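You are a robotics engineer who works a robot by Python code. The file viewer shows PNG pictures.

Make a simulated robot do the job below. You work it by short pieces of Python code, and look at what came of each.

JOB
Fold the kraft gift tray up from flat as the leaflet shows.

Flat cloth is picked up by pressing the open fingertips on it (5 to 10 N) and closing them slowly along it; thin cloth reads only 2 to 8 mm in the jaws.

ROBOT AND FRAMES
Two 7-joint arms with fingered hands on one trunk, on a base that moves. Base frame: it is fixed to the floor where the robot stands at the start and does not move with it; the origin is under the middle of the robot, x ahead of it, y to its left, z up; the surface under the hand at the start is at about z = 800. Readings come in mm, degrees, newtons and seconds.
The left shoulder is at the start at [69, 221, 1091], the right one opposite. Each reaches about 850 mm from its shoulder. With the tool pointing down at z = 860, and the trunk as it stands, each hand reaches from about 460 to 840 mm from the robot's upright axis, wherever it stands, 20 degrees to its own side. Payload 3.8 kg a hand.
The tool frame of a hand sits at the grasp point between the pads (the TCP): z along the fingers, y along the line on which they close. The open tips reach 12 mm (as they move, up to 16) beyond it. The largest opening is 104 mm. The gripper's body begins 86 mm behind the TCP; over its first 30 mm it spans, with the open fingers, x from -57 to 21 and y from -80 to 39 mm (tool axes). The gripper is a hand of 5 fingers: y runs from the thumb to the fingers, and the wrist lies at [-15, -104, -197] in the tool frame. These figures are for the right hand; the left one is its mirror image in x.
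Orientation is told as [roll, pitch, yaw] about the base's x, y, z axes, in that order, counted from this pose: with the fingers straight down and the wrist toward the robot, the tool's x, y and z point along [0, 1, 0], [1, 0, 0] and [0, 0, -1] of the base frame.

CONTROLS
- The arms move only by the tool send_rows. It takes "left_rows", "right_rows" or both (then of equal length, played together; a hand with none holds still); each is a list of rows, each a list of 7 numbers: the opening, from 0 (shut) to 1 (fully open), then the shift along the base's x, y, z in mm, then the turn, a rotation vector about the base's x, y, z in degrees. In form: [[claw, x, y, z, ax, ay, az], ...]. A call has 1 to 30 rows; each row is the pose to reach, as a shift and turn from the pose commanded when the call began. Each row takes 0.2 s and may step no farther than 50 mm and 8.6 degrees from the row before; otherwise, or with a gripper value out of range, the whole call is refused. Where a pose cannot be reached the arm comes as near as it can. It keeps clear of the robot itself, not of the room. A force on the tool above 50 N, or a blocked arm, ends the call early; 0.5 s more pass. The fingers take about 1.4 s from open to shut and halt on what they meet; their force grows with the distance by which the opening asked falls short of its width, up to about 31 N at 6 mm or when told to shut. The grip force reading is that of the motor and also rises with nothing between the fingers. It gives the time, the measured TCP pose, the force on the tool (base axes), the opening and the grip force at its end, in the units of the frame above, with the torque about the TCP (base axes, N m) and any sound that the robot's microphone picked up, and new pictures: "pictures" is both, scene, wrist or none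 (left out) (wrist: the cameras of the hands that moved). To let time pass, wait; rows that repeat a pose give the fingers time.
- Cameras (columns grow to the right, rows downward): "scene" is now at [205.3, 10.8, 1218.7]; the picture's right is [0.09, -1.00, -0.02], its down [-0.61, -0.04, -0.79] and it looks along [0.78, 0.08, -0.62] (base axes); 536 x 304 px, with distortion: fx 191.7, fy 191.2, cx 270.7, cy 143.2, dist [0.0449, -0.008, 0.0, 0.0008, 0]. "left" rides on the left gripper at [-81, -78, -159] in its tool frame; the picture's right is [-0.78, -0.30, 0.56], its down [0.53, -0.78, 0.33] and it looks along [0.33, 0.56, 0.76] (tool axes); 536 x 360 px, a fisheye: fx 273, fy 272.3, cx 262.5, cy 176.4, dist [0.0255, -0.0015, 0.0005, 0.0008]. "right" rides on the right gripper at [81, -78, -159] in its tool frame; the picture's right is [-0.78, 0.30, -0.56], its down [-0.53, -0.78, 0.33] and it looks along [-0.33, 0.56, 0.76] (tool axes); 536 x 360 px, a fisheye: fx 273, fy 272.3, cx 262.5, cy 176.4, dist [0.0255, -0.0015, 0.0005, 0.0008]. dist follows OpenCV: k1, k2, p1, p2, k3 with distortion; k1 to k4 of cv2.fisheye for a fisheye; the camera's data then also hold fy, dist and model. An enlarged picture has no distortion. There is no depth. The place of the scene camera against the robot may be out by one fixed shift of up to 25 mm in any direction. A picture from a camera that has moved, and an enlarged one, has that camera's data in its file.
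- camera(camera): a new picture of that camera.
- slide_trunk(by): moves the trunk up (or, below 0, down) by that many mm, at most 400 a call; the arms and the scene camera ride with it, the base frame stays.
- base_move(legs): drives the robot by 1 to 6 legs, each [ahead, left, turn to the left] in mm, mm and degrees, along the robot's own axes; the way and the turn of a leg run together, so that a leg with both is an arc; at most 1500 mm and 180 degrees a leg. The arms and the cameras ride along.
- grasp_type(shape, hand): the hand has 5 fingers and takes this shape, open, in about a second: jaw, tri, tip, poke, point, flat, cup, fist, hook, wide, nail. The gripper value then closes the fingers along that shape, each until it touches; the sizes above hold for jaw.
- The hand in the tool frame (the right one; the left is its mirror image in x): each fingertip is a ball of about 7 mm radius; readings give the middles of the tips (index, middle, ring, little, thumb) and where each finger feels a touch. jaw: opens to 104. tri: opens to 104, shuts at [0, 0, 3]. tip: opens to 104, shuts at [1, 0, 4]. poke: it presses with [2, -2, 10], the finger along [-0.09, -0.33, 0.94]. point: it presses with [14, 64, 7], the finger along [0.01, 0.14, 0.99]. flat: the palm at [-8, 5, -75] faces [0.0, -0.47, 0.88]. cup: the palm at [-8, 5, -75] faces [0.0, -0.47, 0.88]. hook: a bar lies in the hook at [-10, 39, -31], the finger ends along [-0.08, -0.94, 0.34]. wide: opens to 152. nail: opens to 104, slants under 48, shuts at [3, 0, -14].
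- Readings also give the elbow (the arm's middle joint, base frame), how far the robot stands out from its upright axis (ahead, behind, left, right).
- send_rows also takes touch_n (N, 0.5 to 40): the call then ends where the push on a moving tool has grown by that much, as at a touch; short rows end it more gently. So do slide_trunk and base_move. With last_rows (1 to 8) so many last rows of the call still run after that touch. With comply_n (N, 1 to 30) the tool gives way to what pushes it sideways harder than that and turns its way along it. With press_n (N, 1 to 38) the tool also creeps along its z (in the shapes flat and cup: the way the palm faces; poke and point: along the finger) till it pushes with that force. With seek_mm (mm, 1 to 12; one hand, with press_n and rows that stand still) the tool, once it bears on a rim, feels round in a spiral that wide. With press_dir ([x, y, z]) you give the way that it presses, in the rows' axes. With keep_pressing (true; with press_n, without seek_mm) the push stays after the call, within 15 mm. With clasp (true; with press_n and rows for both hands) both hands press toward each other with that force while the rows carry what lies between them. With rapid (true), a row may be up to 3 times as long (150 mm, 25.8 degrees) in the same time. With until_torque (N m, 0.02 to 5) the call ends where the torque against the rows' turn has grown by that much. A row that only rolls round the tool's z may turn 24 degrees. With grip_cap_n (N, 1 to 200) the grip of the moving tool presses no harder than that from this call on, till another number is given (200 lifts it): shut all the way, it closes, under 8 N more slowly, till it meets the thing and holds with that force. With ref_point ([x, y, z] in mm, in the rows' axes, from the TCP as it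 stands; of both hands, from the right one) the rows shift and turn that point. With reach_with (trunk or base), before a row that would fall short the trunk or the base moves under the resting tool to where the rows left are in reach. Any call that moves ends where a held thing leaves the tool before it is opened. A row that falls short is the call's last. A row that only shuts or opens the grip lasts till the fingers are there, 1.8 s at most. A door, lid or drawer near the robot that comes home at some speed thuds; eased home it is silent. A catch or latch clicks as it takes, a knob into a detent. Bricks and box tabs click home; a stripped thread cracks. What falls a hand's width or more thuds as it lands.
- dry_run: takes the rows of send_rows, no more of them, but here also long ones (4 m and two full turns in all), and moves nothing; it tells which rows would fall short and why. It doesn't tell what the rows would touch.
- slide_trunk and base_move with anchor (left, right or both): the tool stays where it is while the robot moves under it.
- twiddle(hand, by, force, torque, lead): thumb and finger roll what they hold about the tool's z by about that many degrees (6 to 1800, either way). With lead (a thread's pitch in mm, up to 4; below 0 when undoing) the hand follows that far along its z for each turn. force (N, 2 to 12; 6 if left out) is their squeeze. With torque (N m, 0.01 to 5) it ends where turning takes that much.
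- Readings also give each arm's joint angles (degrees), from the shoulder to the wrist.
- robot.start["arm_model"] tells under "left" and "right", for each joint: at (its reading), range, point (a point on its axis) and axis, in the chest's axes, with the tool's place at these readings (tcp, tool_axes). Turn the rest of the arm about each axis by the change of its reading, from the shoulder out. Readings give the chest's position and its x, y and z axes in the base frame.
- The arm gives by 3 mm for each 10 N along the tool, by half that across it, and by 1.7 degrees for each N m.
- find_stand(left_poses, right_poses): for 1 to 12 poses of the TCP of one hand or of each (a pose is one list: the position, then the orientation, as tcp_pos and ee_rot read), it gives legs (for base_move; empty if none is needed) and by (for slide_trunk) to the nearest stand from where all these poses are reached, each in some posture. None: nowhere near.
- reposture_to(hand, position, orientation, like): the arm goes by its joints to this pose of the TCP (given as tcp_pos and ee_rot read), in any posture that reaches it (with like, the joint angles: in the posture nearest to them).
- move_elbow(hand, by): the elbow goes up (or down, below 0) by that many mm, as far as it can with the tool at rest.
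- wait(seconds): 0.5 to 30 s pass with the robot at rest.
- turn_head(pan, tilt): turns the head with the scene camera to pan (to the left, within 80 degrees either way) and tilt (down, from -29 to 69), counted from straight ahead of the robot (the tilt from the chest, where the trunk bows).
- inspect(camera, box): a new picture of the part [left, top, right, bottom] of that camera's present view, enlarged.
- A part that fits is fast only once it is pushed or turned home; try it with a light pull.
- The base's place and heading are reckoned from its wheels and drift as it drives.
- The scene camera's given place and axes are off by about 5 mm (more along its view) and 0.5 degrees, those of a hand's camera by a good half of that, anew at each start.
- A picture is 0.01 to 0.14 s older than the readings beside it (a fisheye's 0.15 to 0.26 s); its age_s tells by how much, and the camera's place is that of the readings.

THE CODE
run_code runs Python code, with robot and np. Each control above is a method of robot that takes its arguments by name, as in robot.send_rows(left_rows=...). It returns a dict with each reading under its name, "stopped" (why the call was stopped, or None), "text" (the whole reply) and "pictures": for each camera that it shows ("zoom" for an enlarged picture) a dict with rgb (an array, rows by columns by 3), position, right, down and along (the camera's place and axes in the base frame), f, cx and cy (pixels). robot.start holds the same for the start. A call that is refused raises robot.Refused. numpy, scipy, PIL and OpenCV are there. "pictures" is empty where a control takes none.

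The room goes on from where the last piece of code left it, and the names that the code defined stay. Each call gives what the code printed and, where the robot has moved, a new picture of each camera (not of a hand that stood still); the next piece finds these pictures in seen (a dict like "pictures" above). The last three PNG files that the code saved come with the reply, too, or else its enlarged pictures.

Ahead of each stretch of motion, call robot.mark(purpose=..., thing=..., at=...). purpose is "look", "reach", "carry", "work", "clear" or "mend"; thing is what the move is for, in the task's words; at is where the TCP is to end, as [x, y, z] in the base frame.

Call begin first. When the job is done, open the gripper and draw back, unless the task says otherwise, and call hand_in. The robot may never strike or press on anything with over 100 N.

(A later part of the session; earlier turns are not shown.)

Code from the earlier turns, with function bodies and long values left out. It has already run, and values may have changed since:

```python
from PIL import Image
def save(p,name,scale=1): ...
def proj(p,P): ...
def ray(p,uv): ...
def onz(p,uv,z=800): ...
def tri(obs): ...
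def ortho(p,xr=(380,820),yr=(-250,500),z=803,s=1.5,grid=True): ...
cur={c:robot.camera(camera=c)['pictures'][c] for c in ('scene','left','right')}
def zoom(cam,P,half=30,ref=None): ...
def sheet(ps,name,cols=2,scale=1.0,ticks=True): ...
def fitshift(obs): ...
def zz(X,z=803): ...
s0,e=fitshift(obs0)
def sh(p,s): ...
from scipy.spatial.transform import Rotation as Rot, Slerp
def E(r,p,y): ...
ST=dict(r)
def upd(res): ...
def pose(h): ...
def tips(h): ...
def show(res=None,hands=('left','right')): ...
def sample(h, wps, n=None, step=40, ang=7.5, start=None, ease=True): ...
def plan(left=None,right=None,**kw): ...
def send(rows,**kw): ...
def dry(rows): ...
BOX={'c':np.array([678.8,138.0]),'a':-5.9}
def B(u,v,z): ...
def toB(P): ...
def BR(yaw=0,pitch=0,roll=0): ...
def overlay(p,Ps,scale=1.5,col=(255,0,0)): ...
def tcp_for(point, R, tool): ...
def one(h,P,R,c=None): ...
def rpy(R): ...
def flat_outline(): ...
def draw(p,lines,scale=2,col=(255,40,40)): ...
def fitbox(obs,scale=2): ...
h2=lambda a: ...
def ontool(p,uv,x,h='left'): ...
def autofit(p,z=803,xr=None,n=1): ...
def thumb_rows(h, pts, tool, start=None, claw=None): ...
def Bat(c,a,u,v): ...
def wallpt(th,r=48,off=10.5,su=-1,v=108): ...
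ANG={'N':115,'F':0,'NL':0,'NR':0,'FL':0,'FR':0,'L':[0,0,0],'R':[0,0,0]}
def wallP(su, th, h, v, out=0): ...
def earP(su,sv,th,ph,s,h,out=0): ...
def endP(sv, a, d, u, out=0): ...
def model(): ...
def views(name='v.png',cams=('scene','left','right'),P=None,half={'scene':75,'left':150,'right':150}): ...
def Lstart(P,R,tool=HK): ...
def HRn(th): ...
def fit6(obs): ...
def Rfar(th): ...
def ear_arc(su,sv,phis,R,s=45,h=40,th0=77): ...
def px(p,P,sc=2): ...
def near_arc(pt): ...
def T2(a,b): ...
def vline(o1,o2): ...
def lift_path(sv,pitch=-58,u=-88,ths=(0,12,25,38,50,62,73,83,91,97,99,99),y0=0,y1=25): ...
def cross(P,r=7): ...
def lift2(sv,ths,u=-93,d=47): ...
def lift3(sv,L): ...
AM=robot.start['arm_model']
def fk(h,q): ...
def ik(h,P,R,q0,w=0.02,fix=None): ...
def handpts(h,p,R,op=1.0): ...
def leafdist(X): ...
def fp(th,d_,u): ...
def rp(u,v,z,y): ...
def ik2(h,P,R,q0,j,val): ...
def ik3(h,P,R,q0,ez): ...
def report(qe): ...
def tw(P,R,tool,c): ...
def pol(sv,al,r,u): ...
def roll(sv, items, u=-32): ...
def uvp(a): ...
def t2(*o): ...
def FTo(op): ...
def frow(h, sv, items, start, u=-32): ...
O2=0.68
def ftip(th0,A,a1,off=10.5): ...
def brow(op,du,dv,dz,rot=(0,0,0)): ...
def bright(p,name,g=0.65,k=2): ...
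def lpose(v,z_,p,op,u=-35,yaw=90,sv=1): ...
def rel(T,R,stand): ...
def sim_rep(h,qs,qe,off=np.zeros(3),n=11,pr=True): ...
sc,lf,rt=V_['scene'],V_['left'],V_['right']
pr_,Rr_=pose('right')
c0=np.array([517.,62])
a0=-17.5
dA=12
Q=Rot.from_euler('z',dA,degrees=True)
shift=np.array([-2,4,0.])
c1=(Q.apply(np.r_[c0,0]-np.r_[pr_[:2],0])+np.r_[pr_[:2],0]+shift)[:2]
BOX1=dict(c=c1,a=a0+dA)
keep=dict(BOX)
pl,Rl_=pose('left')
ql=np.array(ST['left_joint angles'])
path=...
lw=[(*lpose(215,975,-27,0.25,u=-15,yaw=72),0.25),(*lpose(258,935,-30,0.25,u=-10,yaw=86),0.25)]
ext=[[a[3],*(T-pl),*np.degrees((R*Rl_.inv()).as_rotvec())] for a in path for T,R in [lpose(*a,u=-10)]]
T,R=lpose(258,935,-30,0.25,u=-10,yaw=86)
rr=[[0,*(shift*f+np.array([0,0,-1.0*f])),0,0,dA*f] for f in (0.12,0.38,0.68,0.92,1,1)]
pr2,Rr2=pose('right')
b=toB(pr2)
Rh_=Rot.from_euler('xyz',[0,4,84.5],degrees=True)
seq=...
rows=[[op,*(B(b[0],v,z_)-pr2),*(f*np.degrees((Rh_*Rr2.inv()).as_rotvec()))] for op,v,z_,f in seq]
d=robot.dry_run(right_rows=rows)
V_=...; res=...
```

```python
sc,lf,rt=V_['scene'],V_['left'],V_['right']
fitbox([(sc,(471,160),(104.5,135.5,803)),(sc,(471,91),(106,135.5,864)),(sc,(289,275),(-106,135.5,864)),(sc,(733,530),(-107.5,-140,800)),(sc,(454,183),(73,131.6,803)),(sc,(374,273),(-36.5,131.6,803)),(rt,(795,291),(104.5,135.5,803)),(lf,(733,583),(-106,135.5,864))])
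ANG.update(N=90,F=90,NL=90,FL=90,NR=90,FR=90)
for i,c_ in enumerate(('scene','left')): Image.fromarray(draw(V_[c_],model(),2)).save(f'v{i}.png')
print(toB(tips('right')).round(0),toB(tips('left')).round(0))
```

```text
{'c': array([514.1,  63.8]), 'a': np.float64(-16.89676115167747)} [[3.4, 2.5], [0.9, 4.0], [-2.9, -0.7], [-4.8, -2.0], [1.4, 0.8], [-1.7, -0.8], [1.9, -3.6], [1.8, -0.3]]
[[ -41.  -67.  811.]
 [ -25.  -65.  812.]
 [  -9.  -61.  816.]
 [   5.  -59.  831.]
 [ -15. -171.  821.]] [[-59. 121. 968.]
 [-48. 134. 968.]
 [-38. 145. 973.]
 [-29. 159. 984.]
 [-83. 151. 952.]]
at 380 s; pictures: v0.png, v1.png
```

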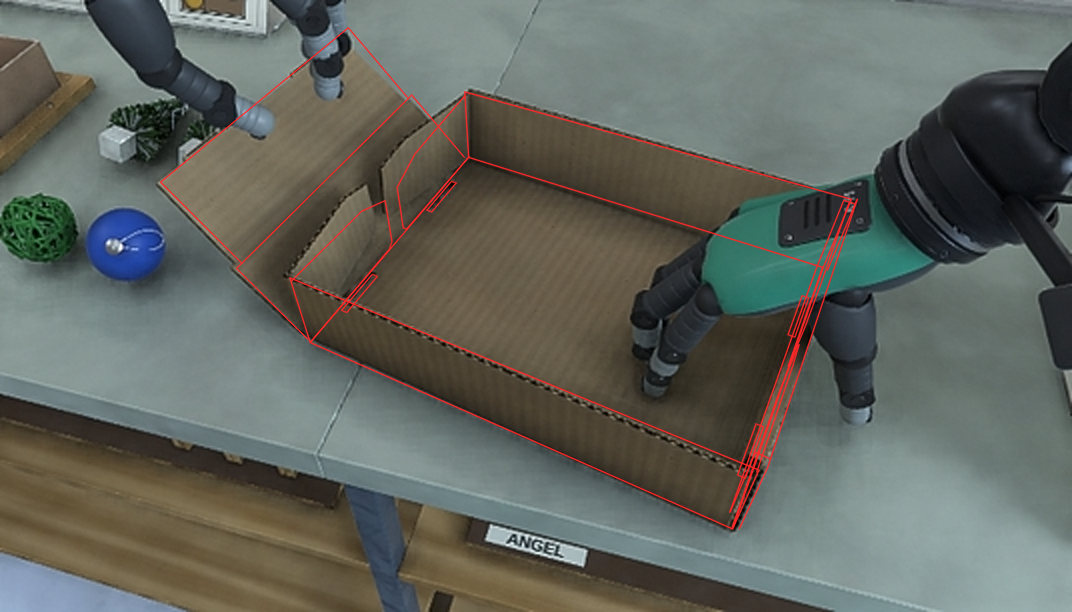

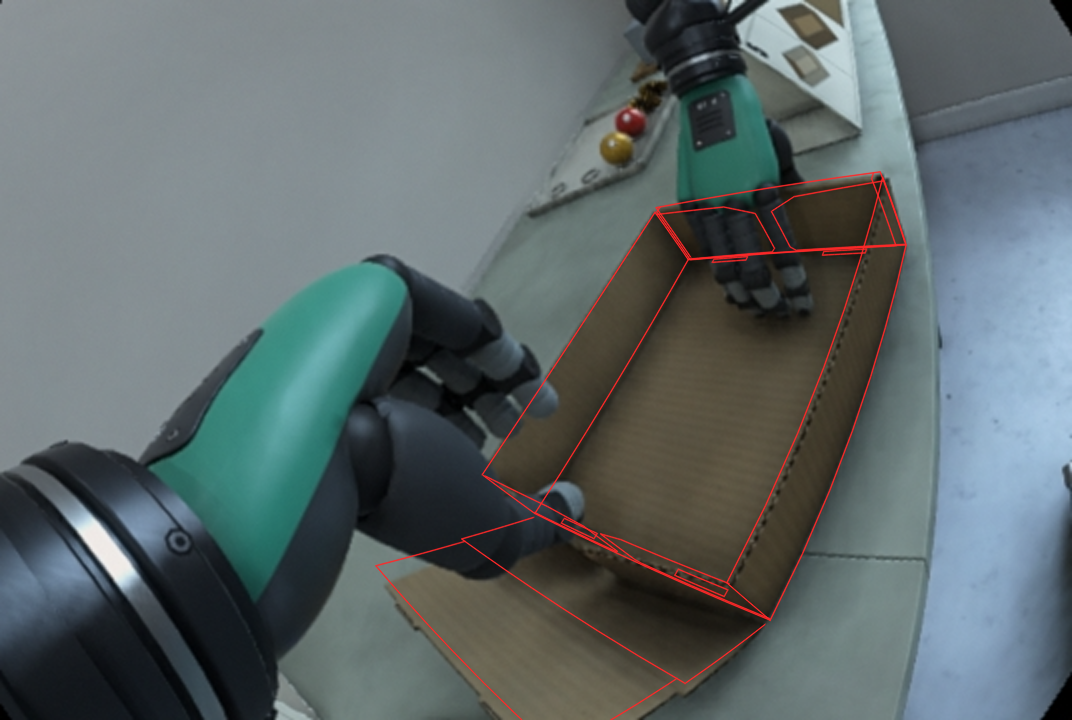

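```python
op=0.45; IXo=np.array([-6,7+52*op,3.8])
piv=B(-33,-75,0); 
def rotp(P,deg): return Rot.from_euler('z',deg,degrees=True).apply(P-piv)+piv
Rp=BR(-18,-14); P0=B(-86,70,843); P1=B(-97,70,843)
def w(P,R,c): return (tcp_for(P,R,IXo),R,c)
Rz=lambda d: Rot.from_euler('z',d,degrees=True)
lw=[w(B(-80,85,915),BR(-25,-17),op),w(B(-85,72,868),Rp,op),w(P0,Rp,op),w(rotp(P1,3),Rz(2)*Rp,op),w(rotp(P1,8),Rz(5)*Rp,op),w(rotp(P1,12.3),Rz(8)*Rp,op)]
rows=plan(left=lw,step=20); d=robot.dry_run(**rows); print(len(rows['left_rows']),d['text'])
if 'every row is in reach' in d['text']:
    robot.mark(purpose='work',thing='hold the floor of the kraft gift tray',at=list(pose('right')[0]))
    res=send({'right_rows':[[0.88,0,0,0,0,0,0]]*3},press_n=6,keep_pressing=True)
    robot.mark(purpose='carry',thing='kraft gift tray',at=list(lw[-1][0]))
    res=send(rows)
    c=rotp(np.r_[BOX['c'],0],10)[:2]; BOX.update(c=c,a=BOX['a']+10)
    V_=views()
```

```text
11 left hand would fall short: row 10, 11 (row 10: joint 4 at its end (1 is at the shoulder); short by 3.0 mm and 0.0 degrees; the last pose is in reach with the trunk moved by 50.0 mm; with reach_with the robot looks for a place from which the rows are in reach)
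left fingertips at the last pose, as now bent (base frame): [[400.0, 154.0, 841.0], [408.0, 170.0, 841.0], [415.0, 183.0, 845.0], [421.0, 198.0, 857.0], [367.0, 178.0, 832.0]]
at 380 s; pictures: scene
```

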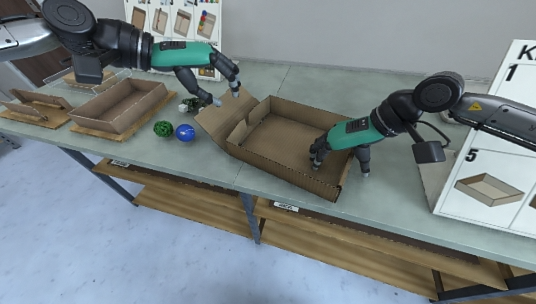

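```python
Rp=BR(-20,-2)
lw=[w(B(-80,85,915),BR(-28,-11),op),w(B(-85,72,868),Rp,op),w(P0,Rp,op),w(rotp(P1,3),Rz(1)*Rp,op),w(rotp(P1,8),Rz(3)*Rp,op),w(rotp(P1,12.3),Rz(5)*Rp,op)]
rows=plan(left=lw,step=20); d=robot.dry_run(**rows); print(len(rows['left_rows']),d['text'])
if 'every row is in reach' in d['text']:
    robot.mark(purpose='work',thing='hold the floor of the kraft gift tray',at=list(pose('right')[0]))
    res=send({'right_rows':[[0.88,0,0,0,0,0,0]]*3},press_n=6,keep_pressing=True)
    robot.mark(purpose='carry',thing='kraft gift tray',at=list(lw[-1][0]))
    res=send(rows)
    c=rotp(np.r_[BOX['c'],0],10)[:2]; BOX.update(c=c,a=BOX['a']+10)
    V_=views()
```

```text
11 every row is in reach
left fingertips at the last pose, as now bent (base frame): [[400.0, 155.0, 843.0], [409.0, 170.0, 843.0], [418.0, 183.0, 847.0], [428.0, 195.0, 859.0], [368.0, 182.0, 842.0]]
stopped: None | t 380.7
   right_touch: [-, [-10.0, 54.7, 12.4], -, -, -]
   right joints allow a turn about the tool's z of: [20.0, -330.0]
left [487.1, 216.8, 964.1] [0.3, -24.0, -59.9] F [0.0, 1.0, 0.2] T [0.02, -0.02, -0.02] w 25.8 gf 0.0 elb [117.3, 519.8, 1112.2] q [-51.5, 99.4, 62.9, 113.1, 136.2, -38.0, -50.8]
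right [454.8, -42.6, 817.9] [0.1, 3.5, 84.7] F [0.2, -1.4, 6.2] T [0.32, -0.08, -0.04] w 93.2 gf 0.0 elb [253.6, -394.2, 1010.8] q [77.9, 45.2, -72.9, 104.3, -89.1, 64.6, 148.2]
stopped: None | t 383.4
   left_touch: [[-8.3, 26.7, 5.0], -, -, -, -]
   right_touch: [-, [-10.7, 57.9, 10.9], -, -, -]
   left joints allow a turn about the tool's z of: [210.0, -10.0]
left [386.3, 173.3, 847.3] [-0.1, -2.4, -31.8] F [1.2, -0.8, 0.4] T [-0.01, 0.01, 0.03] w 47.4 gf 0.0 elb [129.9, 517.1, 1119.9] q [-48.6, 103.2, 46.9, 141.6, 55.3, -44.6, 45.7]
right [454.1, -41.5, 818.5] [0.1, 3.3, 85.0] F [-1.4, -0.9, 6.6] T [0.34, -0.04, 0.08] w 94.5 gf 0.1 elb [254.0, -393.8, 1009.6] q [77.5, 45.0, -73.1, 103.9, -89.0, 64.3, 147.6]
at 383 s; pictures: scene, left, v0.png, v1.png, v2.png
```

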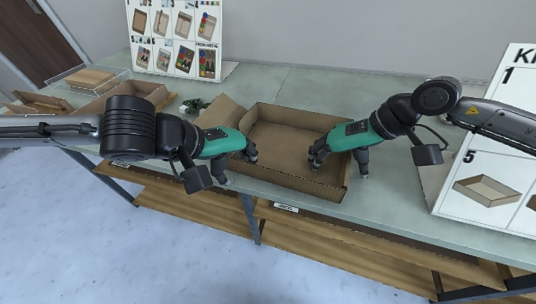

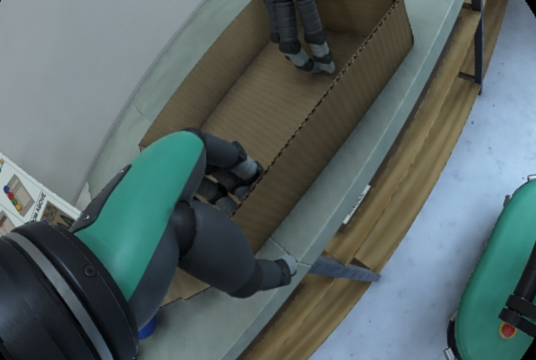

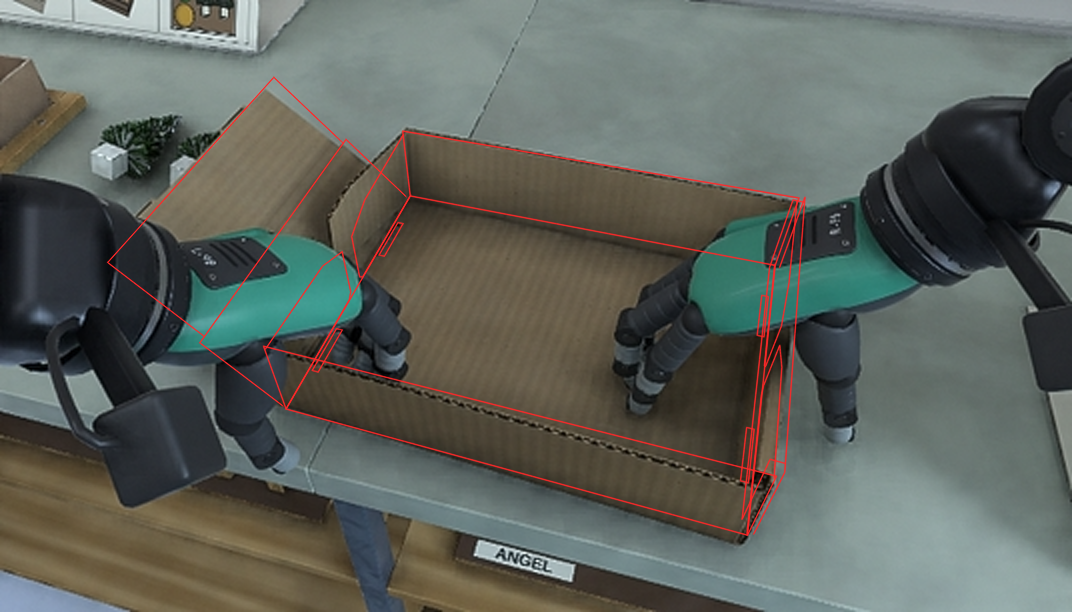

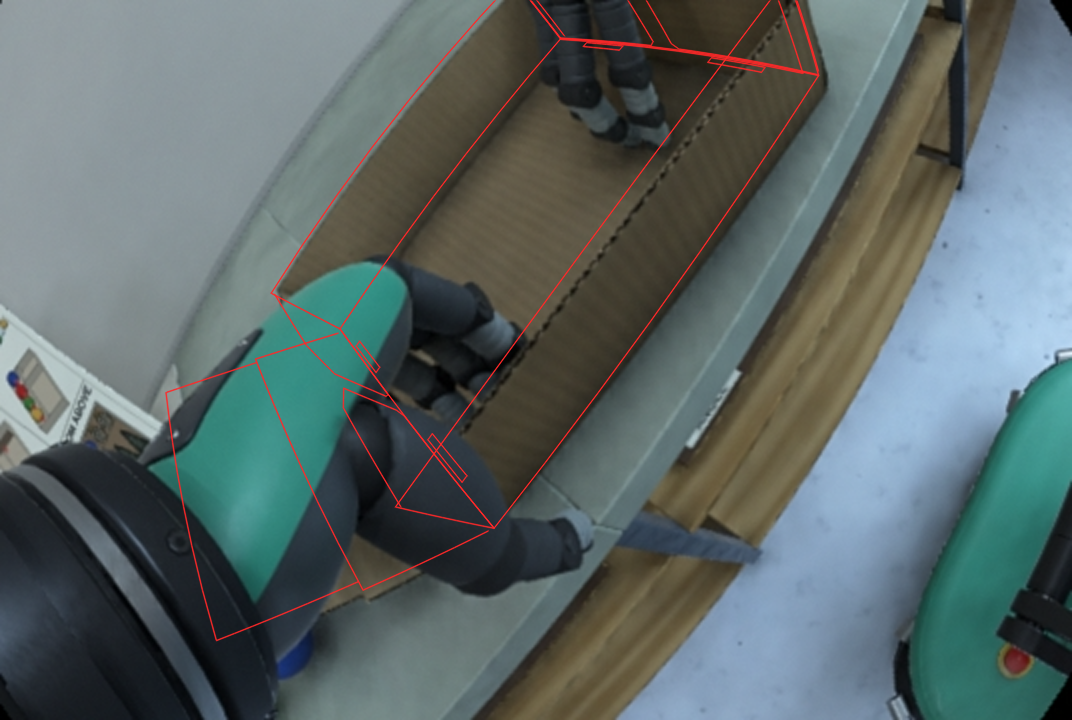

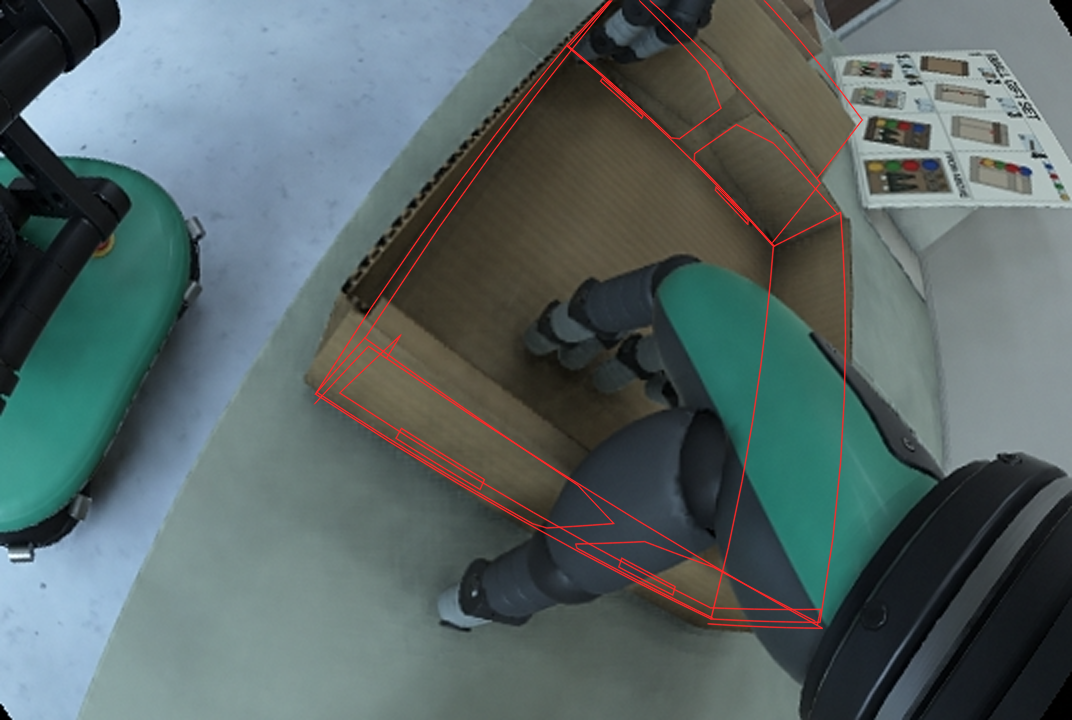

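```python
import inspect as _i
V=views(P=B(0,20,830))
show(ST) if False else None
print(ST['text'] if 'text' in ST else ST.keys())
```

```text
time: 383.4
left_tcp_pos: [386.3, 173.3, 847.3]
left_ee_rot: [-0.1, -2.4, -31.8]
left_force: [1.2, -0.8, 0.4]
left_wrist_torque: [-0.01, 0.01, 0.03]
left_grip_width: 47.4
left_finger_force: 0.0
left_shape: jaw
left_fingertips: [[-5.9, 31.9, 3.9], [11.0, 30.1, 4.8], [26.7, 30.3, -0.1], [42.7, 32.4, -11.5], [0.1, -30.4, 2.2]]
left_touch: [[-8.3, 26.7, 5.0], -, -, -, -]
left_joint angles: [-48.6, 103.2, 46.9, 141.6, 55.3, -44.6, 45.7]
left_elbow: [129.9, 517.1, 1119.9]
right_tcp_pos: [454.1, -41.5, 818.5]
right_ee_rot: [0.1, 3.3, 85.0]
right_force: [-1.4, -0.9, 6.6]
right_still pressing with: 6
right_wrist_torque: [0.34, -0.04, 0.08]
right_grip_width: 94.5
right_finger_force: 0.1
right_shape: jaw
right_fingertips: [[5.4, 53.7, 4.3], [-11.4, 56.3, 3.5], [-27.3, 53.2, -0.5], [-41.8, 50.7, -15.6], [0.7, -54.2, 2.5]]
right_touch: [-, [-10.7, 57.9, 10.9], -, -, -]
right_joint angles: [77.5, 45.0, -73.1, 103.9, -89.0, 64.3, 147.6]
right_elbow: [254.0, -393.8, 1009.6]
left joints allow a turn about the tool's z of: [210.0, -10.0]
trunk travel left (down, up): [-176.0, 281.0]
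robot x, y, heading: [-25.0, 10.8, 0.2]
stands out: [543.0, 343.0, 571.0, 481.0]
chest position: [5.6, 15.4, 1101.8]
chest axes: [[0.9795, 0.0023, -0.2012], [-0.0024, 1.0, 0.0], [0.2012, 0.0005, 0.9795]]
head pan, tilt: [11.9, 36.0]
at 383 s; pictures: v0.png, v1.png, v2.png
```

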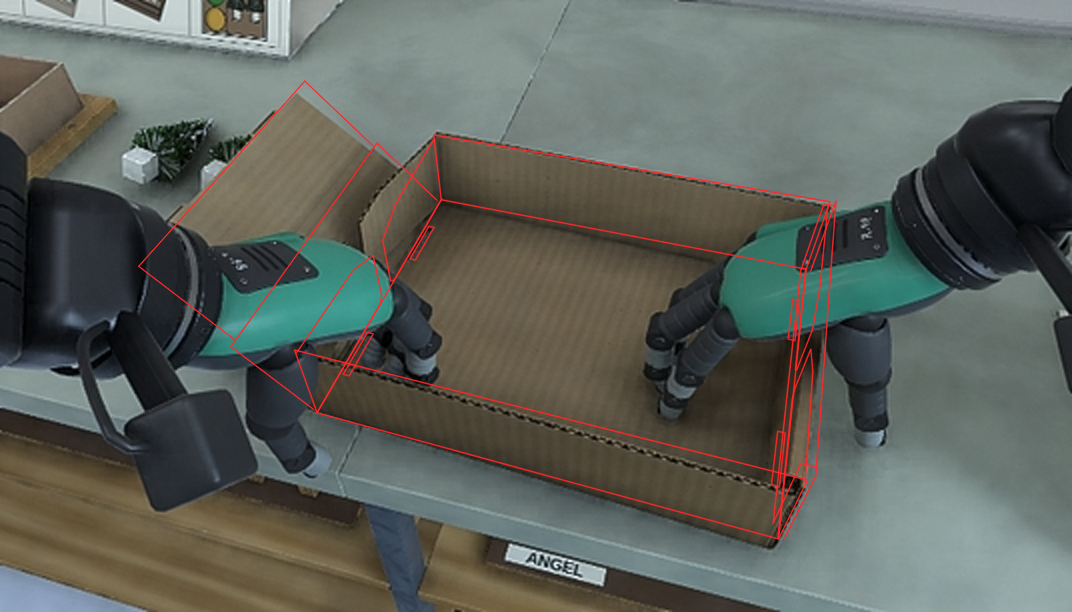

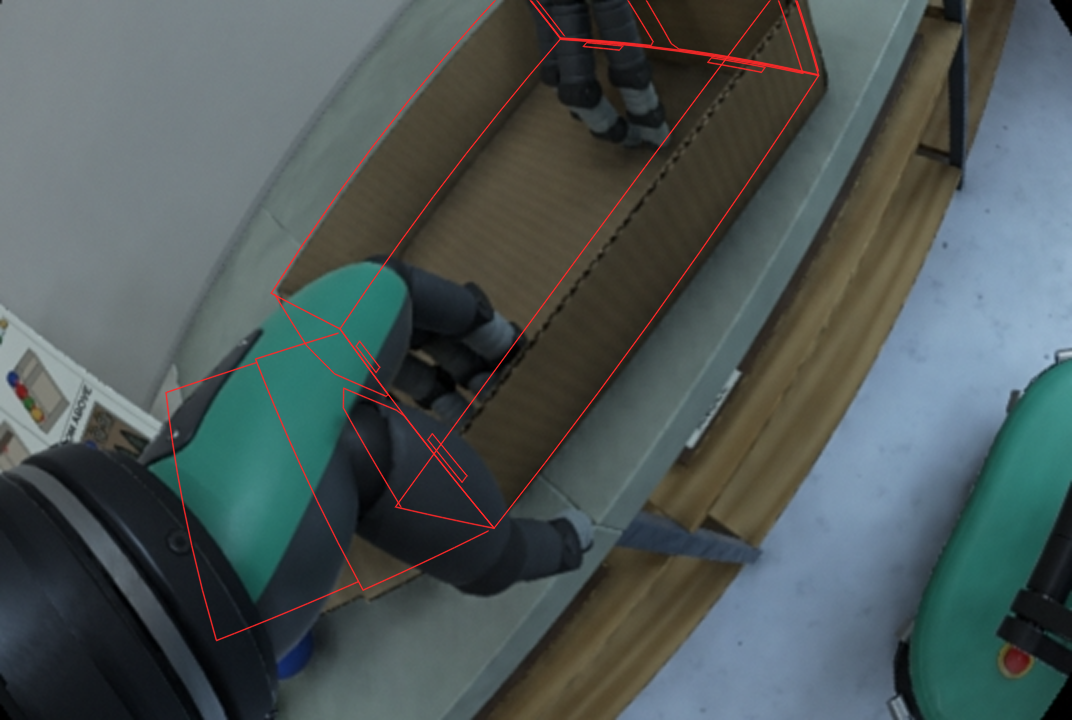

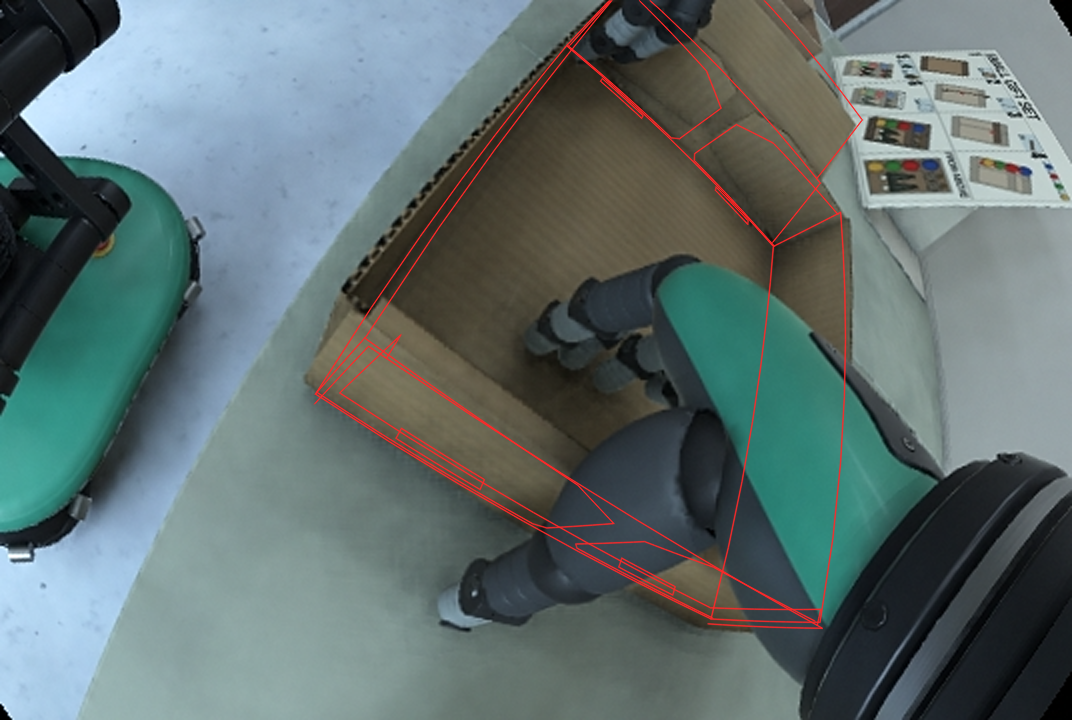

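```python
fitbox([(V['scene'],(437,134),(106,136,863.5)),(V['scene'],(830,203),(106,-136,863.5)),(V['scene'],(317,412),(-107.5,136,800)),(V['scene'],(773,548),(-107.5,-139,800)),(V['right'],(304,378),(-107.5,-141,800))])
qs=np.array(ST['left_joint angles'])
print(fk('left',qs)[0],ST['left_tcp_pos'])
p0,Q0=pose('left')
for u in (-25,):
  for yaw in (82,86,90):
    T,R=lpose(258,950,-30,0.25,u,yaw)
    q,e=ik3('left',T,R,np.array([71,58,-44,58,134,-101,-87.]),1020)
    print(u,yaw,T.round(0),q.round(0),round(e,2),fk('left',q)[2][3].round(0))
print(AM['left']['range'])
```

```text
{'c': array([502.8,  73.9]), 'a': np.float64(-8.16865669251618)} [[3.6, 1.5], [0.1, -0.2], [-1.5, 2.9], [-1.5, -0.1], [-0.7, -4.1]]
[387.4 173.9 846. ] [386.3, 173.3, 847.3]
-25 82 [515. 352. 943.] [  71.   55.  -39.   56.  130. -102.  -84.] 0.0 [ 213.  465. 1020.]
-25 86 [516. 352. 943.] [  73.   50.  -37.   50.  126. -108.  -86.] 0.0 [ 231.  451. 1020.]
-25 90 [517. 352. 943.] [  75.   45.  -33.   44.  119. -115.  -89.] 0.1 [ 249.  433. 1020.]
[[-66.0, 170.0], [-23.0, 147.0], [-147.0, 147.0], [2.0, 144.0], [-164.0, 164.0], [-115.0, 115.0], [-172.0, 172.0]]
at 383 s; pictures: none, as the robot has not moved
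```

```python
path=[(258,950,-30,0.25),(240,900,-33,.25),(222,885,-35,.25),(170,915,-35,.5),(110,916,-27,.68),(85,860,-26,.68),(100,826,-15,.68),(125,827,0,.1)]
rg=np.array(AM['left']['range'])
def margin(q): return np.minimum(q-rg[:,0],rg[:,1]-q).min()
rng=np.random.default_rng(0)
T,R=lpose(*path[0],-25,86)
sol=[]
for ez in (950,1020,1080,1140,1200):
    for k in range(12):
        q0=rg[:,0]+(rg[:,1]-rg[:,0])*rng.uniform(.1,.9,7)
        q,e=ik3('left',T,R,q0,ez)
        if e<1 and not any(np.abs(q-s).max()<6 for s in sol): sol.append(q)
for q in sol: print(q.round(0),'elb',fk('left',q)[2][3].round(0),'margin',margin(q).round(0),'dq',np.abs(q-qs).max().round(0))
```

```text
[ 73.  50. -37.  50. -54. 108.  94.] elb [ 230.  451. 1020.] margin 7.0 dq 153.0
[  73.   50.  -37.   50.  126. -108.  -86.] elb [ 231.  451. 1020.] margin 7.0 dq 132.0
[ 97.  58. -88.  50. -25.  99.  83.] elb [ 224.  468. 1080.] margin 16.0 dq 145.0
[-66. 125.  58.  51.  -6.  97.  74.] elb [ 229.  463. 1119.] margin 0.0 dq 141.0
[ 97.  58. -88.  50. 155. -99. -97.] elb [ 224.  468. 1080.] margin 9.0 dq 145.0
[ 121.   51. -140.   50.    6.   97.   69.] elb [ 237.  453. 1140.] margin 7.0 dq 186.0
[-59. 129.  40.  50.   6.  97.  69.] elb [ 237.  453. 1140.] margin 7.0 dq 142.0
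at 383 s; pictures: none, as the robot has not moved
```

```python
for q0,ezs in (([-59,129,40,50,6,97,69.],(1140,1170)),([97,58,-88,50,-25,99,83.],(1080,1050)),([73,50,-37,50,126,-108,-86.],(1020,))):
  for ez in ezs:
    for yaw in (86,):
        q=np.array(q0); print('family',q0,ez,yaw)
        for w in path:
            T,R=lpose(*w,-25,yaw); q,e=ik3('left',T,R,q,ez); print('   ',w,q.round(0),round(e,1),fk('left',q)[2][3].round(0))
Pl=p0+[6,0,115]
ql,e=ik3('left',Pl,Q0,qs,1140); print('lifted',ql.round(0),e)
for qe in ([-59,129,40,50,6,97,69.],[97,58,-88,50,-25,99,83.],[73,50,-37,50,126,-108,-86.]):
    print(qe); print(sim_rep('left',ql,np.array(qe)))
```

```text
family [-59, 129, 40, 50, 6, 97, 69.0] 1140 86
    (258, 950, -30, 0.25) [-59. 129.  40.  50.   6.  97.  69.] 0.0 [ 237.  453. 1140.]
    (240, 900, -33, 0.25) [-59. 137.  19.  51.  26.  97.  56.] 0.0 [ 261.  429. 1140.]
    (222, 885, -35, 0.25) [-60. 140.  14.  54.  33.  96.  52.] 0.0 [ 269.  419. 1140.]
    (170, 915, -35, 0.5) [-58. 129.  36.  66.  13.  84.  63.] 0.0 [ 236.  454. 1140.]
    (110, 916, -27, 0.68) [-58. 124.  48.  80.  -4.  70.  75.] 0.0 [ 221.  466. 1140.]
    (85, 860, -26, 0.68) [-59. 130.  39.  81.   4.  64.  66.] 0.0 [ 243.  447. 1140.]
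    (100, 826, -15, 0.68) [-59. 130.  41.  82.  -9.  59.  74.] 0.0 [ 243.  447. 1140.]
    (125, 827, 0, 0.1) [-60. 129.  54.  88. -38.  57.  98.] 0.0 [ 240.  450. 1140.]
family [-59, 129, 40, 50, 6, 97, 69.0] 1170 86
    (258, 950, -30, 0.25) [-51. 139.  13.  50.  27. 100.  59.] 0.0 [ 255.  425. 1170.]
    (240, 900, -33, 0.25) [-56. 147.  -2.  53.  45. 101.  48.] 2.0 [ 281.  397. 1159.]
    (222, 885, -35, 0.25) [-57. 147.  -0.  56.  45.  99.  46.] 2.7 [ 283.  396. 1154.]
    (170, 915, -35, 0.5) [-51. 138.  16.  66.  29.  87.  54.] 0.0 [ 255.  426. 1170.]
    (110, 916, -27, 0.68) [-49. 130.  33.  80.   7.  71.  68.] 0.0 [ 231.  450. 1170.]
    (85, 860, -26, 0.68) [-52. 138.  24.  81.  18.  66.  57.] 0.0 [ 258.  422. 1170.]
    (100, 826, -15, 0.68) [-52. 138.  27.  82.   6.  59.  64.] 0.0 [ 256.  424. 1170.]
    (125, 827, 0, 0.1) [-52. 134.  41.  88. -26.  54.  91.] 0.0 [ 247.  435. 1170.]
family [97, 58, -88, 50, -25, 99, 83.0] 1080 86
    (258, 950, -30, 0.25) [ 97.  58. -88.  50. -25.  99.  83.] 0.0 [ 224.  468. 1080.]
    (240, 900, -33, 0.25) [ 100.   56. -107.   51.  -11.   94.   72.] 0.0 [ 229.  464. 1080.]
    (222, 885, -35, 0.25) [ 101.   55. -113.   54.   -5.   92.   69.] 0.0 [ 231.  462. 1080.]
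    (170, 915, -35, 0.5) [  99.   60. -103.   66.  -12.   84.   77.] 0.0 [ 214.  475. 1080.]
    (110, 916, -27, 0.68) [ 98.  62. -95.  80. -25.  74.  88.] 0.0 [ 208.  480. 1080.]
    (85, 860, -26, 0.68) [ 100.   58. -107.   81.  -20.   66.   80.] 0.0 [ 222.  470. 1080.]
    (100, 826, -15, 0.68) [ 100.   58. -106.   82.  -33.   64.   88.] 0.0 [ 223.  469. 1080.]
    (125, 827, 0, 0.1) [ 98.  56. -96.  88. -56.  66. 108.] 0.0 [ 229.  464. 1080.]
family [97, 58, -88, 50, -25, 99, 83.0] 1050 86
    (258, 950, -30, 0.25) [ 84.  56. -62.  50. -39. 103.  88.] 0.0 [ 225.  464. 1050.]
    (240, 900, -33, 0.25) [ 86.  57. -81.  51. -25.  96.  79.] 0.0 [ 223.  465. 1050.]
    (222, 885, -35, 0.25) [ 87.  57. -88.  54. -20.  93.  76.] 0.0 [ 222.  465. 1050.]
    (170, 915, -35, 0.5) [ 85.  60. -81.  66. -23.  86.  83.] 0.0 [ 208.  476. 1050.]
    (110, 916, -27, 0.68) [ 84.  61. -76.  80. -34.  76.  93.] 0.0 [ 204.  479. 1050.]
    (85, 860, -26, 0.68) [ 87.  59. -89.  81. -30.  69.  86.] 0.0 [ 213.  472. 1050.]
    (100, 826, -15, 0.68) [ 87.  59. -88.  82. -43.  68.  93.] 0.0 [ 215.  471. 1050.]
    (125, 827, 0, 0.1) [ 86.  56. -80.  88. -64.  71. 111.] 0.0 [ 225.  463. 1050.]
family [73, 50, -37, 50, 126, -108, -86.0] 1020 86
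    (258, 950, -30, 0.25) [  73.   50.  -37.   50.  126. -108.  -86.] 0.0 [ 231.  451. 1020.]
    (240, 900, -33, 0.25) [  74.   54.  -56.   51.  140. -100.  -96.] 0.0 [ 221.  458. 1020.]
    (222, 885, -35, 0.25) [ 75.  55. -64.  54. 147. -96. -98.] 0.0 [ 218.  461. 1020.]
    (170, 915, -35, 0.5) [ 72.  58. -60.  66. 146. -89. -92.] 0.0 [ 205.  470. 1020.]
    (110, 916, -27, 0.68) [ 71.  58. -58.  80. 137. -80. -82.] 0.0 [ 202.  472. 1020.]
    (85, 860, -26, 0.68) [ 74.  58. -71.  80. 140. -72. -88.] 0.0 [ 207.  469. 1020.]
    (100, 826, -15, 0.68) [ 74.  57. -70.  82. 128. -72. -83.] 0.0 [ 209.  467. 1020.]
    (125, 827, 0, 0.1) [ 75.  54. -65.  88. 109. -77. -67.] 0.0 [ 222.  458. 1020.]
lifted [-38. 102.  62. 140.  83. -57.  35.] 4.246624879201864e-13
[-59, 129, 40, 50, 6, 97, 69.0]
     [392. 173. 962.] lowest [409. 176. 959.] maxx 437.0 elbow [ 118.  517. 1140.]
     [472. 171. 985.] lowest [462. 176. 980.] maxx 499.0 elbow [ 130.  513. 1144.]
     [ 539.  180. 1009.] lowest [ 530.  184. 1001.] maxx 562.0 elbow [ 143.  508. 1147.]
     [ 590.  195. 1029.] lowest [ 583.  199. 1020.] maxx 613.0 elbow [ 155.  502. 1150.]
     [ 623.  211. 1043.] lowest [ 618.  215. 1032.] maxx 647.0 elbow [ 167.  497. 1151.]
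     [ 639.  225. 1046.] lowest [ 635.  230. 1035.] maxx 663.0 elbow [ 180.  490. 1151.]
     [ 639.  239. 1037.] lowest [ 636.  244. 1026.] maxx 664.0 elbow [ 192.  484. 1151.]
     [ 624.  255. 1016.] lowest [ 623.  261. 1006.] maxx 654.0 elbow [ 204.  476. 1149.]
     [597. 278. 988.] lowest [597. 285. 978.] maxx 632.0 elbow [ 216.  469. 1146.]
     [561. 310. 960.] lowest [561. 319. 951.] maxx 600.0 elbow [ 227.  461. 1143.]
     [517. 353. 940.] lowest [517. 362. 932.] maxx 570.0 elbow [ 238.  452. 1139.]
(201, 932)
[97, 58, -88, 50, -25, 99, 83.0]
     [392. 173. 962.] lowest [409. 176. 959.] maxx 437.0 elbow [ 118.  517. 1140.]
     [ 488.  220. 1014.] lowest [ 478.  224. 1008.] maxx 509.0 elbow [  95.  523. 1131.]
     [ 553.  286. 1066.] lowest [ 545.  287. 1057.] maxx 570.0 elbow [  79.  527. 1114.]
     [ 588.  349. 1104.] lowest [ 582.  349. 1093.] maxx 604.0 elbow [  72.  529. 1093.]
     [ 604.  391. 1121.] lowest [ 493.  474. 1096.] maxx 618.0 elbow [  75.  527. 1069.]
     [ 609.  404. 1115.] lowest [ 512.  498. 1077.] maxx 625.0 elbow [  88.  523. 1049.]
     [ 609.  390. 1090.] lowest [ 440.  529. 1047.] maxx 628.0 elbow [ 110.  516. 1034.]
     [ 601.  359. 1052.] lowest [ 510.  451. 1019.] maxx 623.0 elbow [ 138.  507. 1029.]
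     [ 582.  330. 1007.] lowest [517. 446. 995.] maxx 612.0 elbow [ 169.  495. 1035.]
     [553. 325. 965.] lowest [554. 333. 955.] maxx 591.0 elbow [ 198.  483. 1053.]
     [518. 358. 943.] lowest [518. 367. 935.] maxx 569.0 elbow [ 223.  469. 1081.]
(200, 935)
[73, 50, -37, 50, 126, -108, -86.0]
     [392. 173. 962.] lowest [409. 176. 959.] maxx 437.0 elbow [ 118.  517. 1140.]
     [428. 253. 974.] lowest [436. 242. 970.] maxx 471.0 elbow [  94.  524. 1129.]
     [443. 325. 979.] lowest [451. 314. 975.] maxx 487.0 elbow [  76.  528. 1109.]
     [445. 381. 974.] lowest [460. 386. 969.] maxx 494.0 elbow [  67.  529. 1085.]
     [443. 418. 961.] lowest [459. 422. 955.] maxx 497.0 elbow [  68.  527. 1059.]
     [444. 436. 944.] lowest [460. 437. 938.] maxx 503.0 elbow [  79.  522. 1033.]
     [450. 437. 927.] lowest [478. 447. 921.] maxx 513.0 elbow [  99.  513. 1012.]
     [462. 424. 916.] lowest [492. 429. 910.] maxx 528.0 elbow [128. 501. 999.]
     [479. 402. 914.] lowest [474. 412. 908.] maxx 544.0 elbow [161. 486. 994.]
     [498. 376. 922.] lowest [496. 386. 915.] maxx 559.0 elbow [ 197.  469. 1001.]
     [517. 350. 942.] lowest [518. 359. 934.] maxx 571.0 elbow [ 232.  449. 1018.]
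(113, 908)
at 383 s; pictures: none, as the robot has not moved
```

```python
p0,Q0=pose('left')
rows=plan(left=[(p0+[6,-2,10],Q0,0.45),(p0+[8,-2,50],Q0,0.42),(p0+[10,6,116],Q0,0.2)])
d=dry(rows)
for u in (-10,-15):
  for yaw in (80,84,88):
    T,R=lpose(262,940,-35,0.2,u,yaw)
    q,e=ik3('left',T,R,np.array([71,58,-44,58,134,-101,-87.]),1020)
    out=[q.round(0)]
    for w in [(252,890,-38,.2),(235,878,-40,.2)]:
        T,R=lpose(*w,u,yaw); q,e=ik3('left',T,R,q,1020); out.append(q.round(0))
    print(u,yaw,*out,round(e,2))
robot.mark(purpose='clear',thing='kraft gift tray, near long wall',at=(p0+[10,6,116]).tolist())
res=send(rows)
```

```text
rows [4] every row is in reach
left fingertips at the last pose, as now bent (base frame): [[420.0, 155.0, 959.0], [427.0, 170.0, 959.0], [436.0, 183.0, 963.0], [446.0, 196.0, 975.0], [370.0, 193.0, 958.0]]
-10 80 [  73.   53.  -44.   49.  135. -101.  -88.] [ 75.  54. -63.  46. 149. -97. -99.] [  76.   55.  -70.   49.  156.  -93. -102.] 0.0
-10 84 [  75.   47.  -39.   42.  128. -108.  -90.] [  78.   49.  -62.   38.  146. -104. -101.] [  78.   50.  -71.   41.  155. -100. -104.] 0.0
-10 88 [  78.   42.  -35.   34.  121. -115.  -93.] [  79.   41.  -52.   26.  133. -113. -103.] [  80.   44.  -70.   31.  151. -107. -106.] 0.0
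-15 80 [  72.   54.  -45.   51.  137. -100.  -88.] [ 74.  55. -63.  48. 150. -96. -99.] [  75.   56.  -70.   51.  156.  -92. -102.] 0.0
-15 84 [  74.   49.  -41.   44.  131. -107.  -90.] [  77.   50.  -63.   41.  147. -103. -101.] [  78.   52.  -71.   44.  155.  -99. -103.] 0.0
-15 88 [  77.   43.  -33.   36.  121. -115.  -92.] [  79.   44.  -58.   30.  140. -110. -103.] [  80.   46.  -71.   35.  152. -106. -105.] 0.0
stopped: None | t 385.4
   right_touch: [-, [-8.6, 55.4, 12.0], -, -, -]
   left joints allow a turn about the tool's z of: [200.0, -130.0]
left [395.7, 178.4, 961.5] [-0.1, -2.3, -32.0] F [-0.1, -0.9, -0.6] T [-0.02, 0.01, 0.02] w 18.3 gf 0.1 elb [113.1, 519.4, 1143.4] q [-31.8, 102.1, 55.4, 139.6, 84.2, -56.1, 33.0]
right [456.2, -42.0, 817.6] [0.1, 3.1, 84.8] F [0.0, 1.5, 7.3] T [0.39, -0.11, -0.03] w 93.7 gf 0.0 elb [255.3, -391.7, 1011.0] q [77.4, 45.1, -72.9, 103.9, -89.1, 64.0, 147.6]
at 385 s; pictures: scene, left
```

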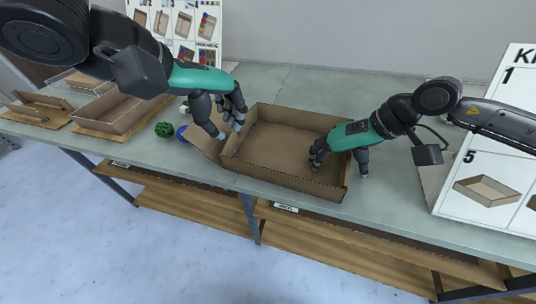

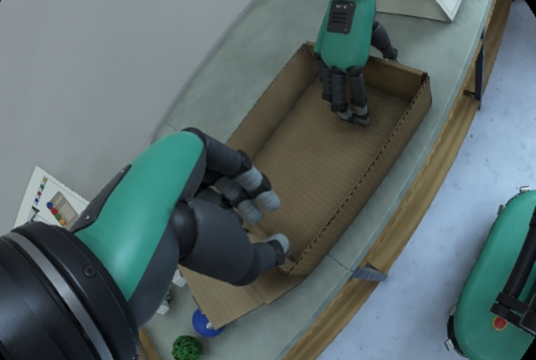

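```python
ANG.update(L=[44,0,0],NL=79,FL=79)
V=views(P=B(0,60,830),half={'scene':75})
```

```text
at 385 s; pictures: v0.png, v1.png, v2.png
```

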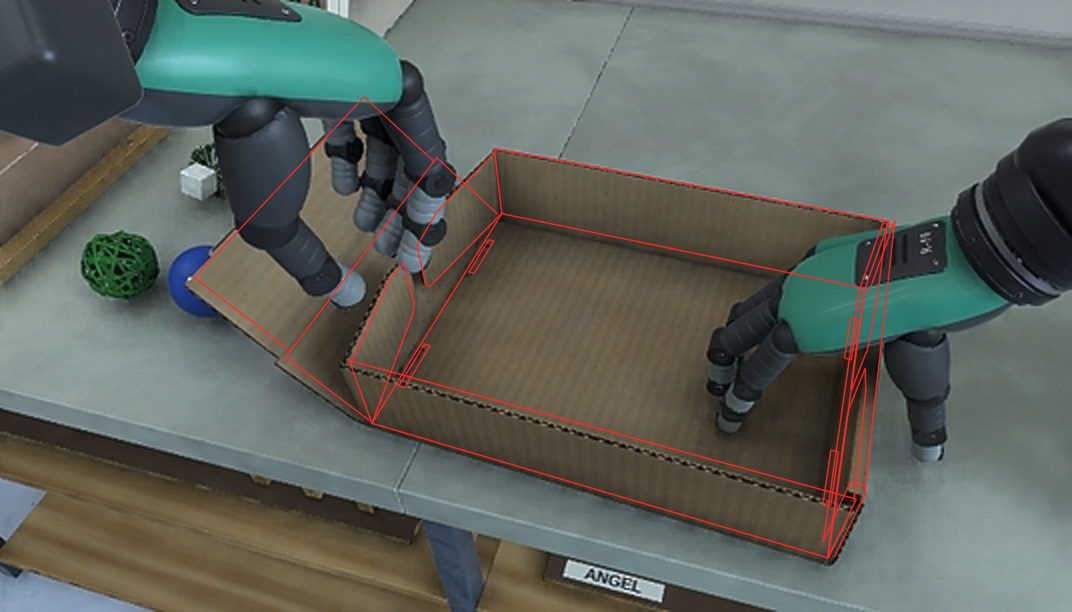

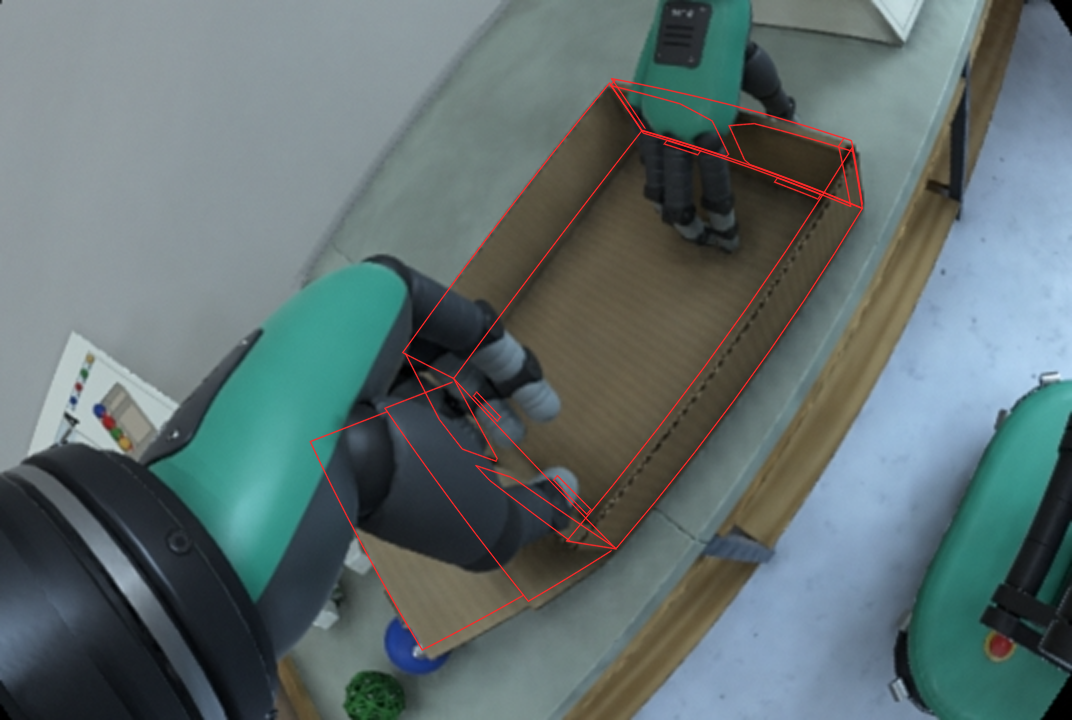

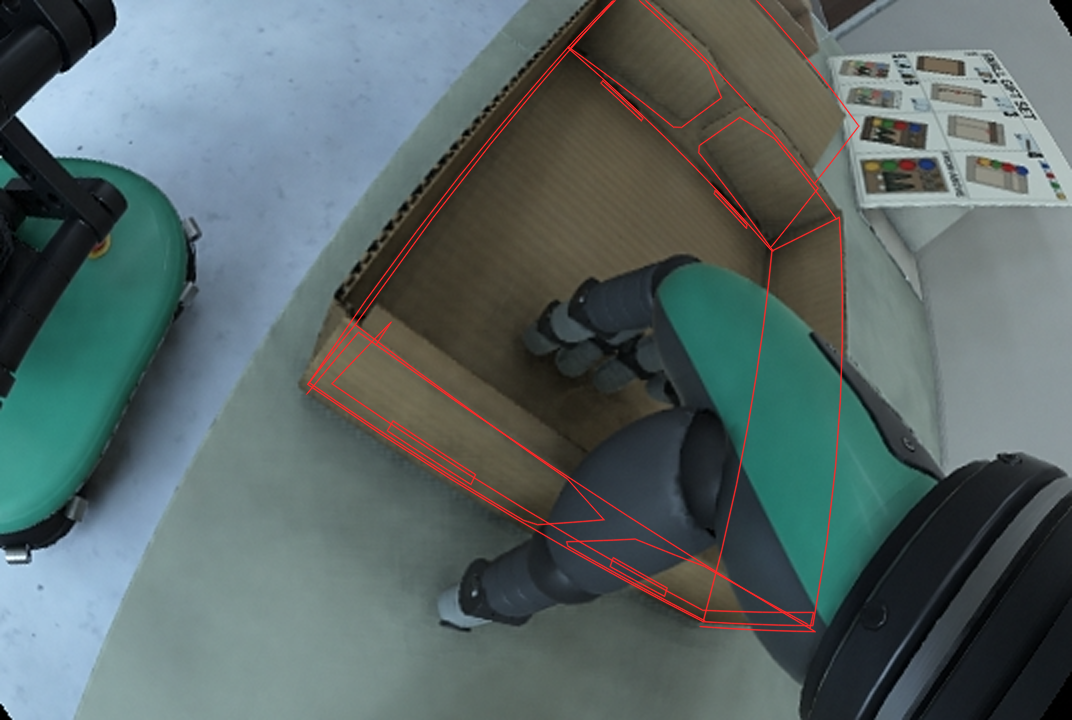

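```python
print('ball',t2((V['scene'],(205,282)),(V['left'],(417,641))))
print('flap near corner',t2((V['scene'],(186,284)),(V['left'],(427,658))))
U0=-14
qs=np.array(ST['left_joint angles'])
T0,Rr0=lpose(262,942,-34,0.2,U0,83)
qe,e=ik3('left',T0,Rr0,np.array([74,50,-41,45,131,-105,-90.]),1015); print(T0,qe.round(0),e)
print(sim_rep('left',qs,qe))
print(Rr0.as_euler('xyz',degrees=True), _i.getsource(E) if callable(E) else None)
```

```text
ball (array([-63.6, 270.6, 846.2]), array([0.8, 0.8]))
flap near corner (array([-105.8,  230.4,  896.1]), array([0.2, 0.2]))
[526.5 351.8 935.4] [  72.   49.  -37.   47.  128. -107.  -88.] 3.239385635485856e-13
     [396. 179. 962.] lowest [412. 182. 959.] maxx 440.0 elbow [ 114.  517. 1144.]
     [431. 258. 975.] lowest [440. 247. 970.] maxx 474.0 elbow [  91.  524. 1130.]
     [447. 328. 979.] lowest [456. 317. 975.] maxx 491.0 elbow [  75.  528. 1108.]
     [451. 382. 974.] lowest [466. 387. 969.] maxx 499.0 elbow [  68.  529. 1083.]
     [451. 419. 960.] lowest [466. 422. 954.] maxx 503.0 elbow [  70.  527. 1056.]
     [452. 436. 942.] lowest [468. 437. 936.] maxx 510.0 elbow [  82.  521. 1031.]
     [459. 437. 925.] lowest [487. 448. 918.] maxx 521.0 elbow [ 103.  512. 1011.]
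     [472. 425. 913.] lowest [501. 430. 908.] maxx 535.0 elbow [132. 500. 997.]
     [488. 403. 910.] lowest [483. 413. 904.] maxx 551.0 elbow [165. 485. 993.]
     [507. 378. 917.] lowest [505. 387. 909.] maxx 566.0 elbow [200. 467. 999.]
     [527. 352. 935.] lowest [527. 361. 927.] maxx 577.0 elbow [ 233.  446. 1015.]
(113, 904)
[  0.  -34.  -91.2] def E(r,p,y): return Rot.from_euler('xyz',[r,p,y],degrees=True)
at 385 s; pictures: none, as the robot has not moved
```

```python
T0,Rr0=lpose(262,945,-33,0.2,U0,83)
qe,e=ik3('left',T0,Rr0,qe,1018)
robot.mark(purpose='reach',thing='kraft gift tray, left end flap',at=T0.round(0).tolist())
try:
    res=upd(robot.reposture_to(hand='left',position=T0.round(1).tolist(),orientation=Rr0.as_euler('xyz',degrees=True).round(2).tolist(),like=qe.round(1).tolist())); show(res)
except robot.Refused as ex: print('refused',ex)
```

```text
stopped: None | t 389.2
   right_touch: [-, [-10.0, 54.4, 11.9], -, -, -]
left [526.3, 351.5, 937.3] [0.1, -32.9, -91.0] F [-0.1, -0.6, 0.0] T [0.02, 0.02, -0.02] w 19.9 gf 0.0 elb [234.5, 450.8, 1013.2] q [73.5, 50.4, -38.6, 48.3, 129.0, -105.5, -87.0]
right [454.1, -42.9, 818.2] [0.1, 3.5, 85.0] F [-1.8, -2.1, 5.9] T [0.29, -0.07, 0.05] w 93.3 gf 0.1 elb [254.1, -391.6, 1005.0] q [77.5, 45.1, -72.3, 104.3, -89.2, 65.0, 148.1]
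at 389 s; pictures: scene, left
```

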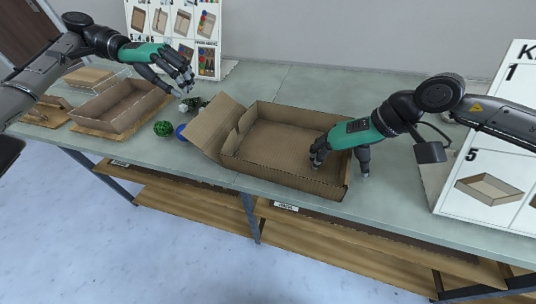

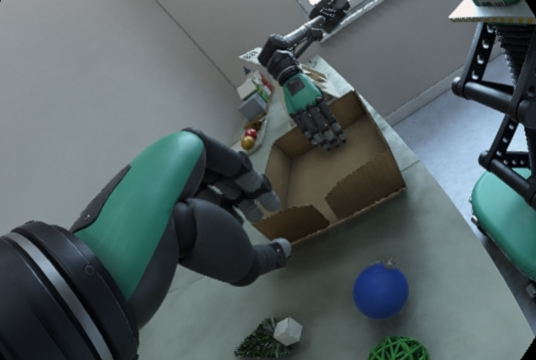

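```python
ANG.update(L=[43,0,0])
V=views(P=B(0,130,850),half={'scene':75})
print('ball',t2((sh(cur['scene'],s0),(2*183.5,2*133)),(V['left'],(762,581))))
```

```text
ball (array([-55.9, 287.8, 833.3]), array([0.3, 0.3]))
at 389 s; pictures: v0.png, v1.png, v2.png
```

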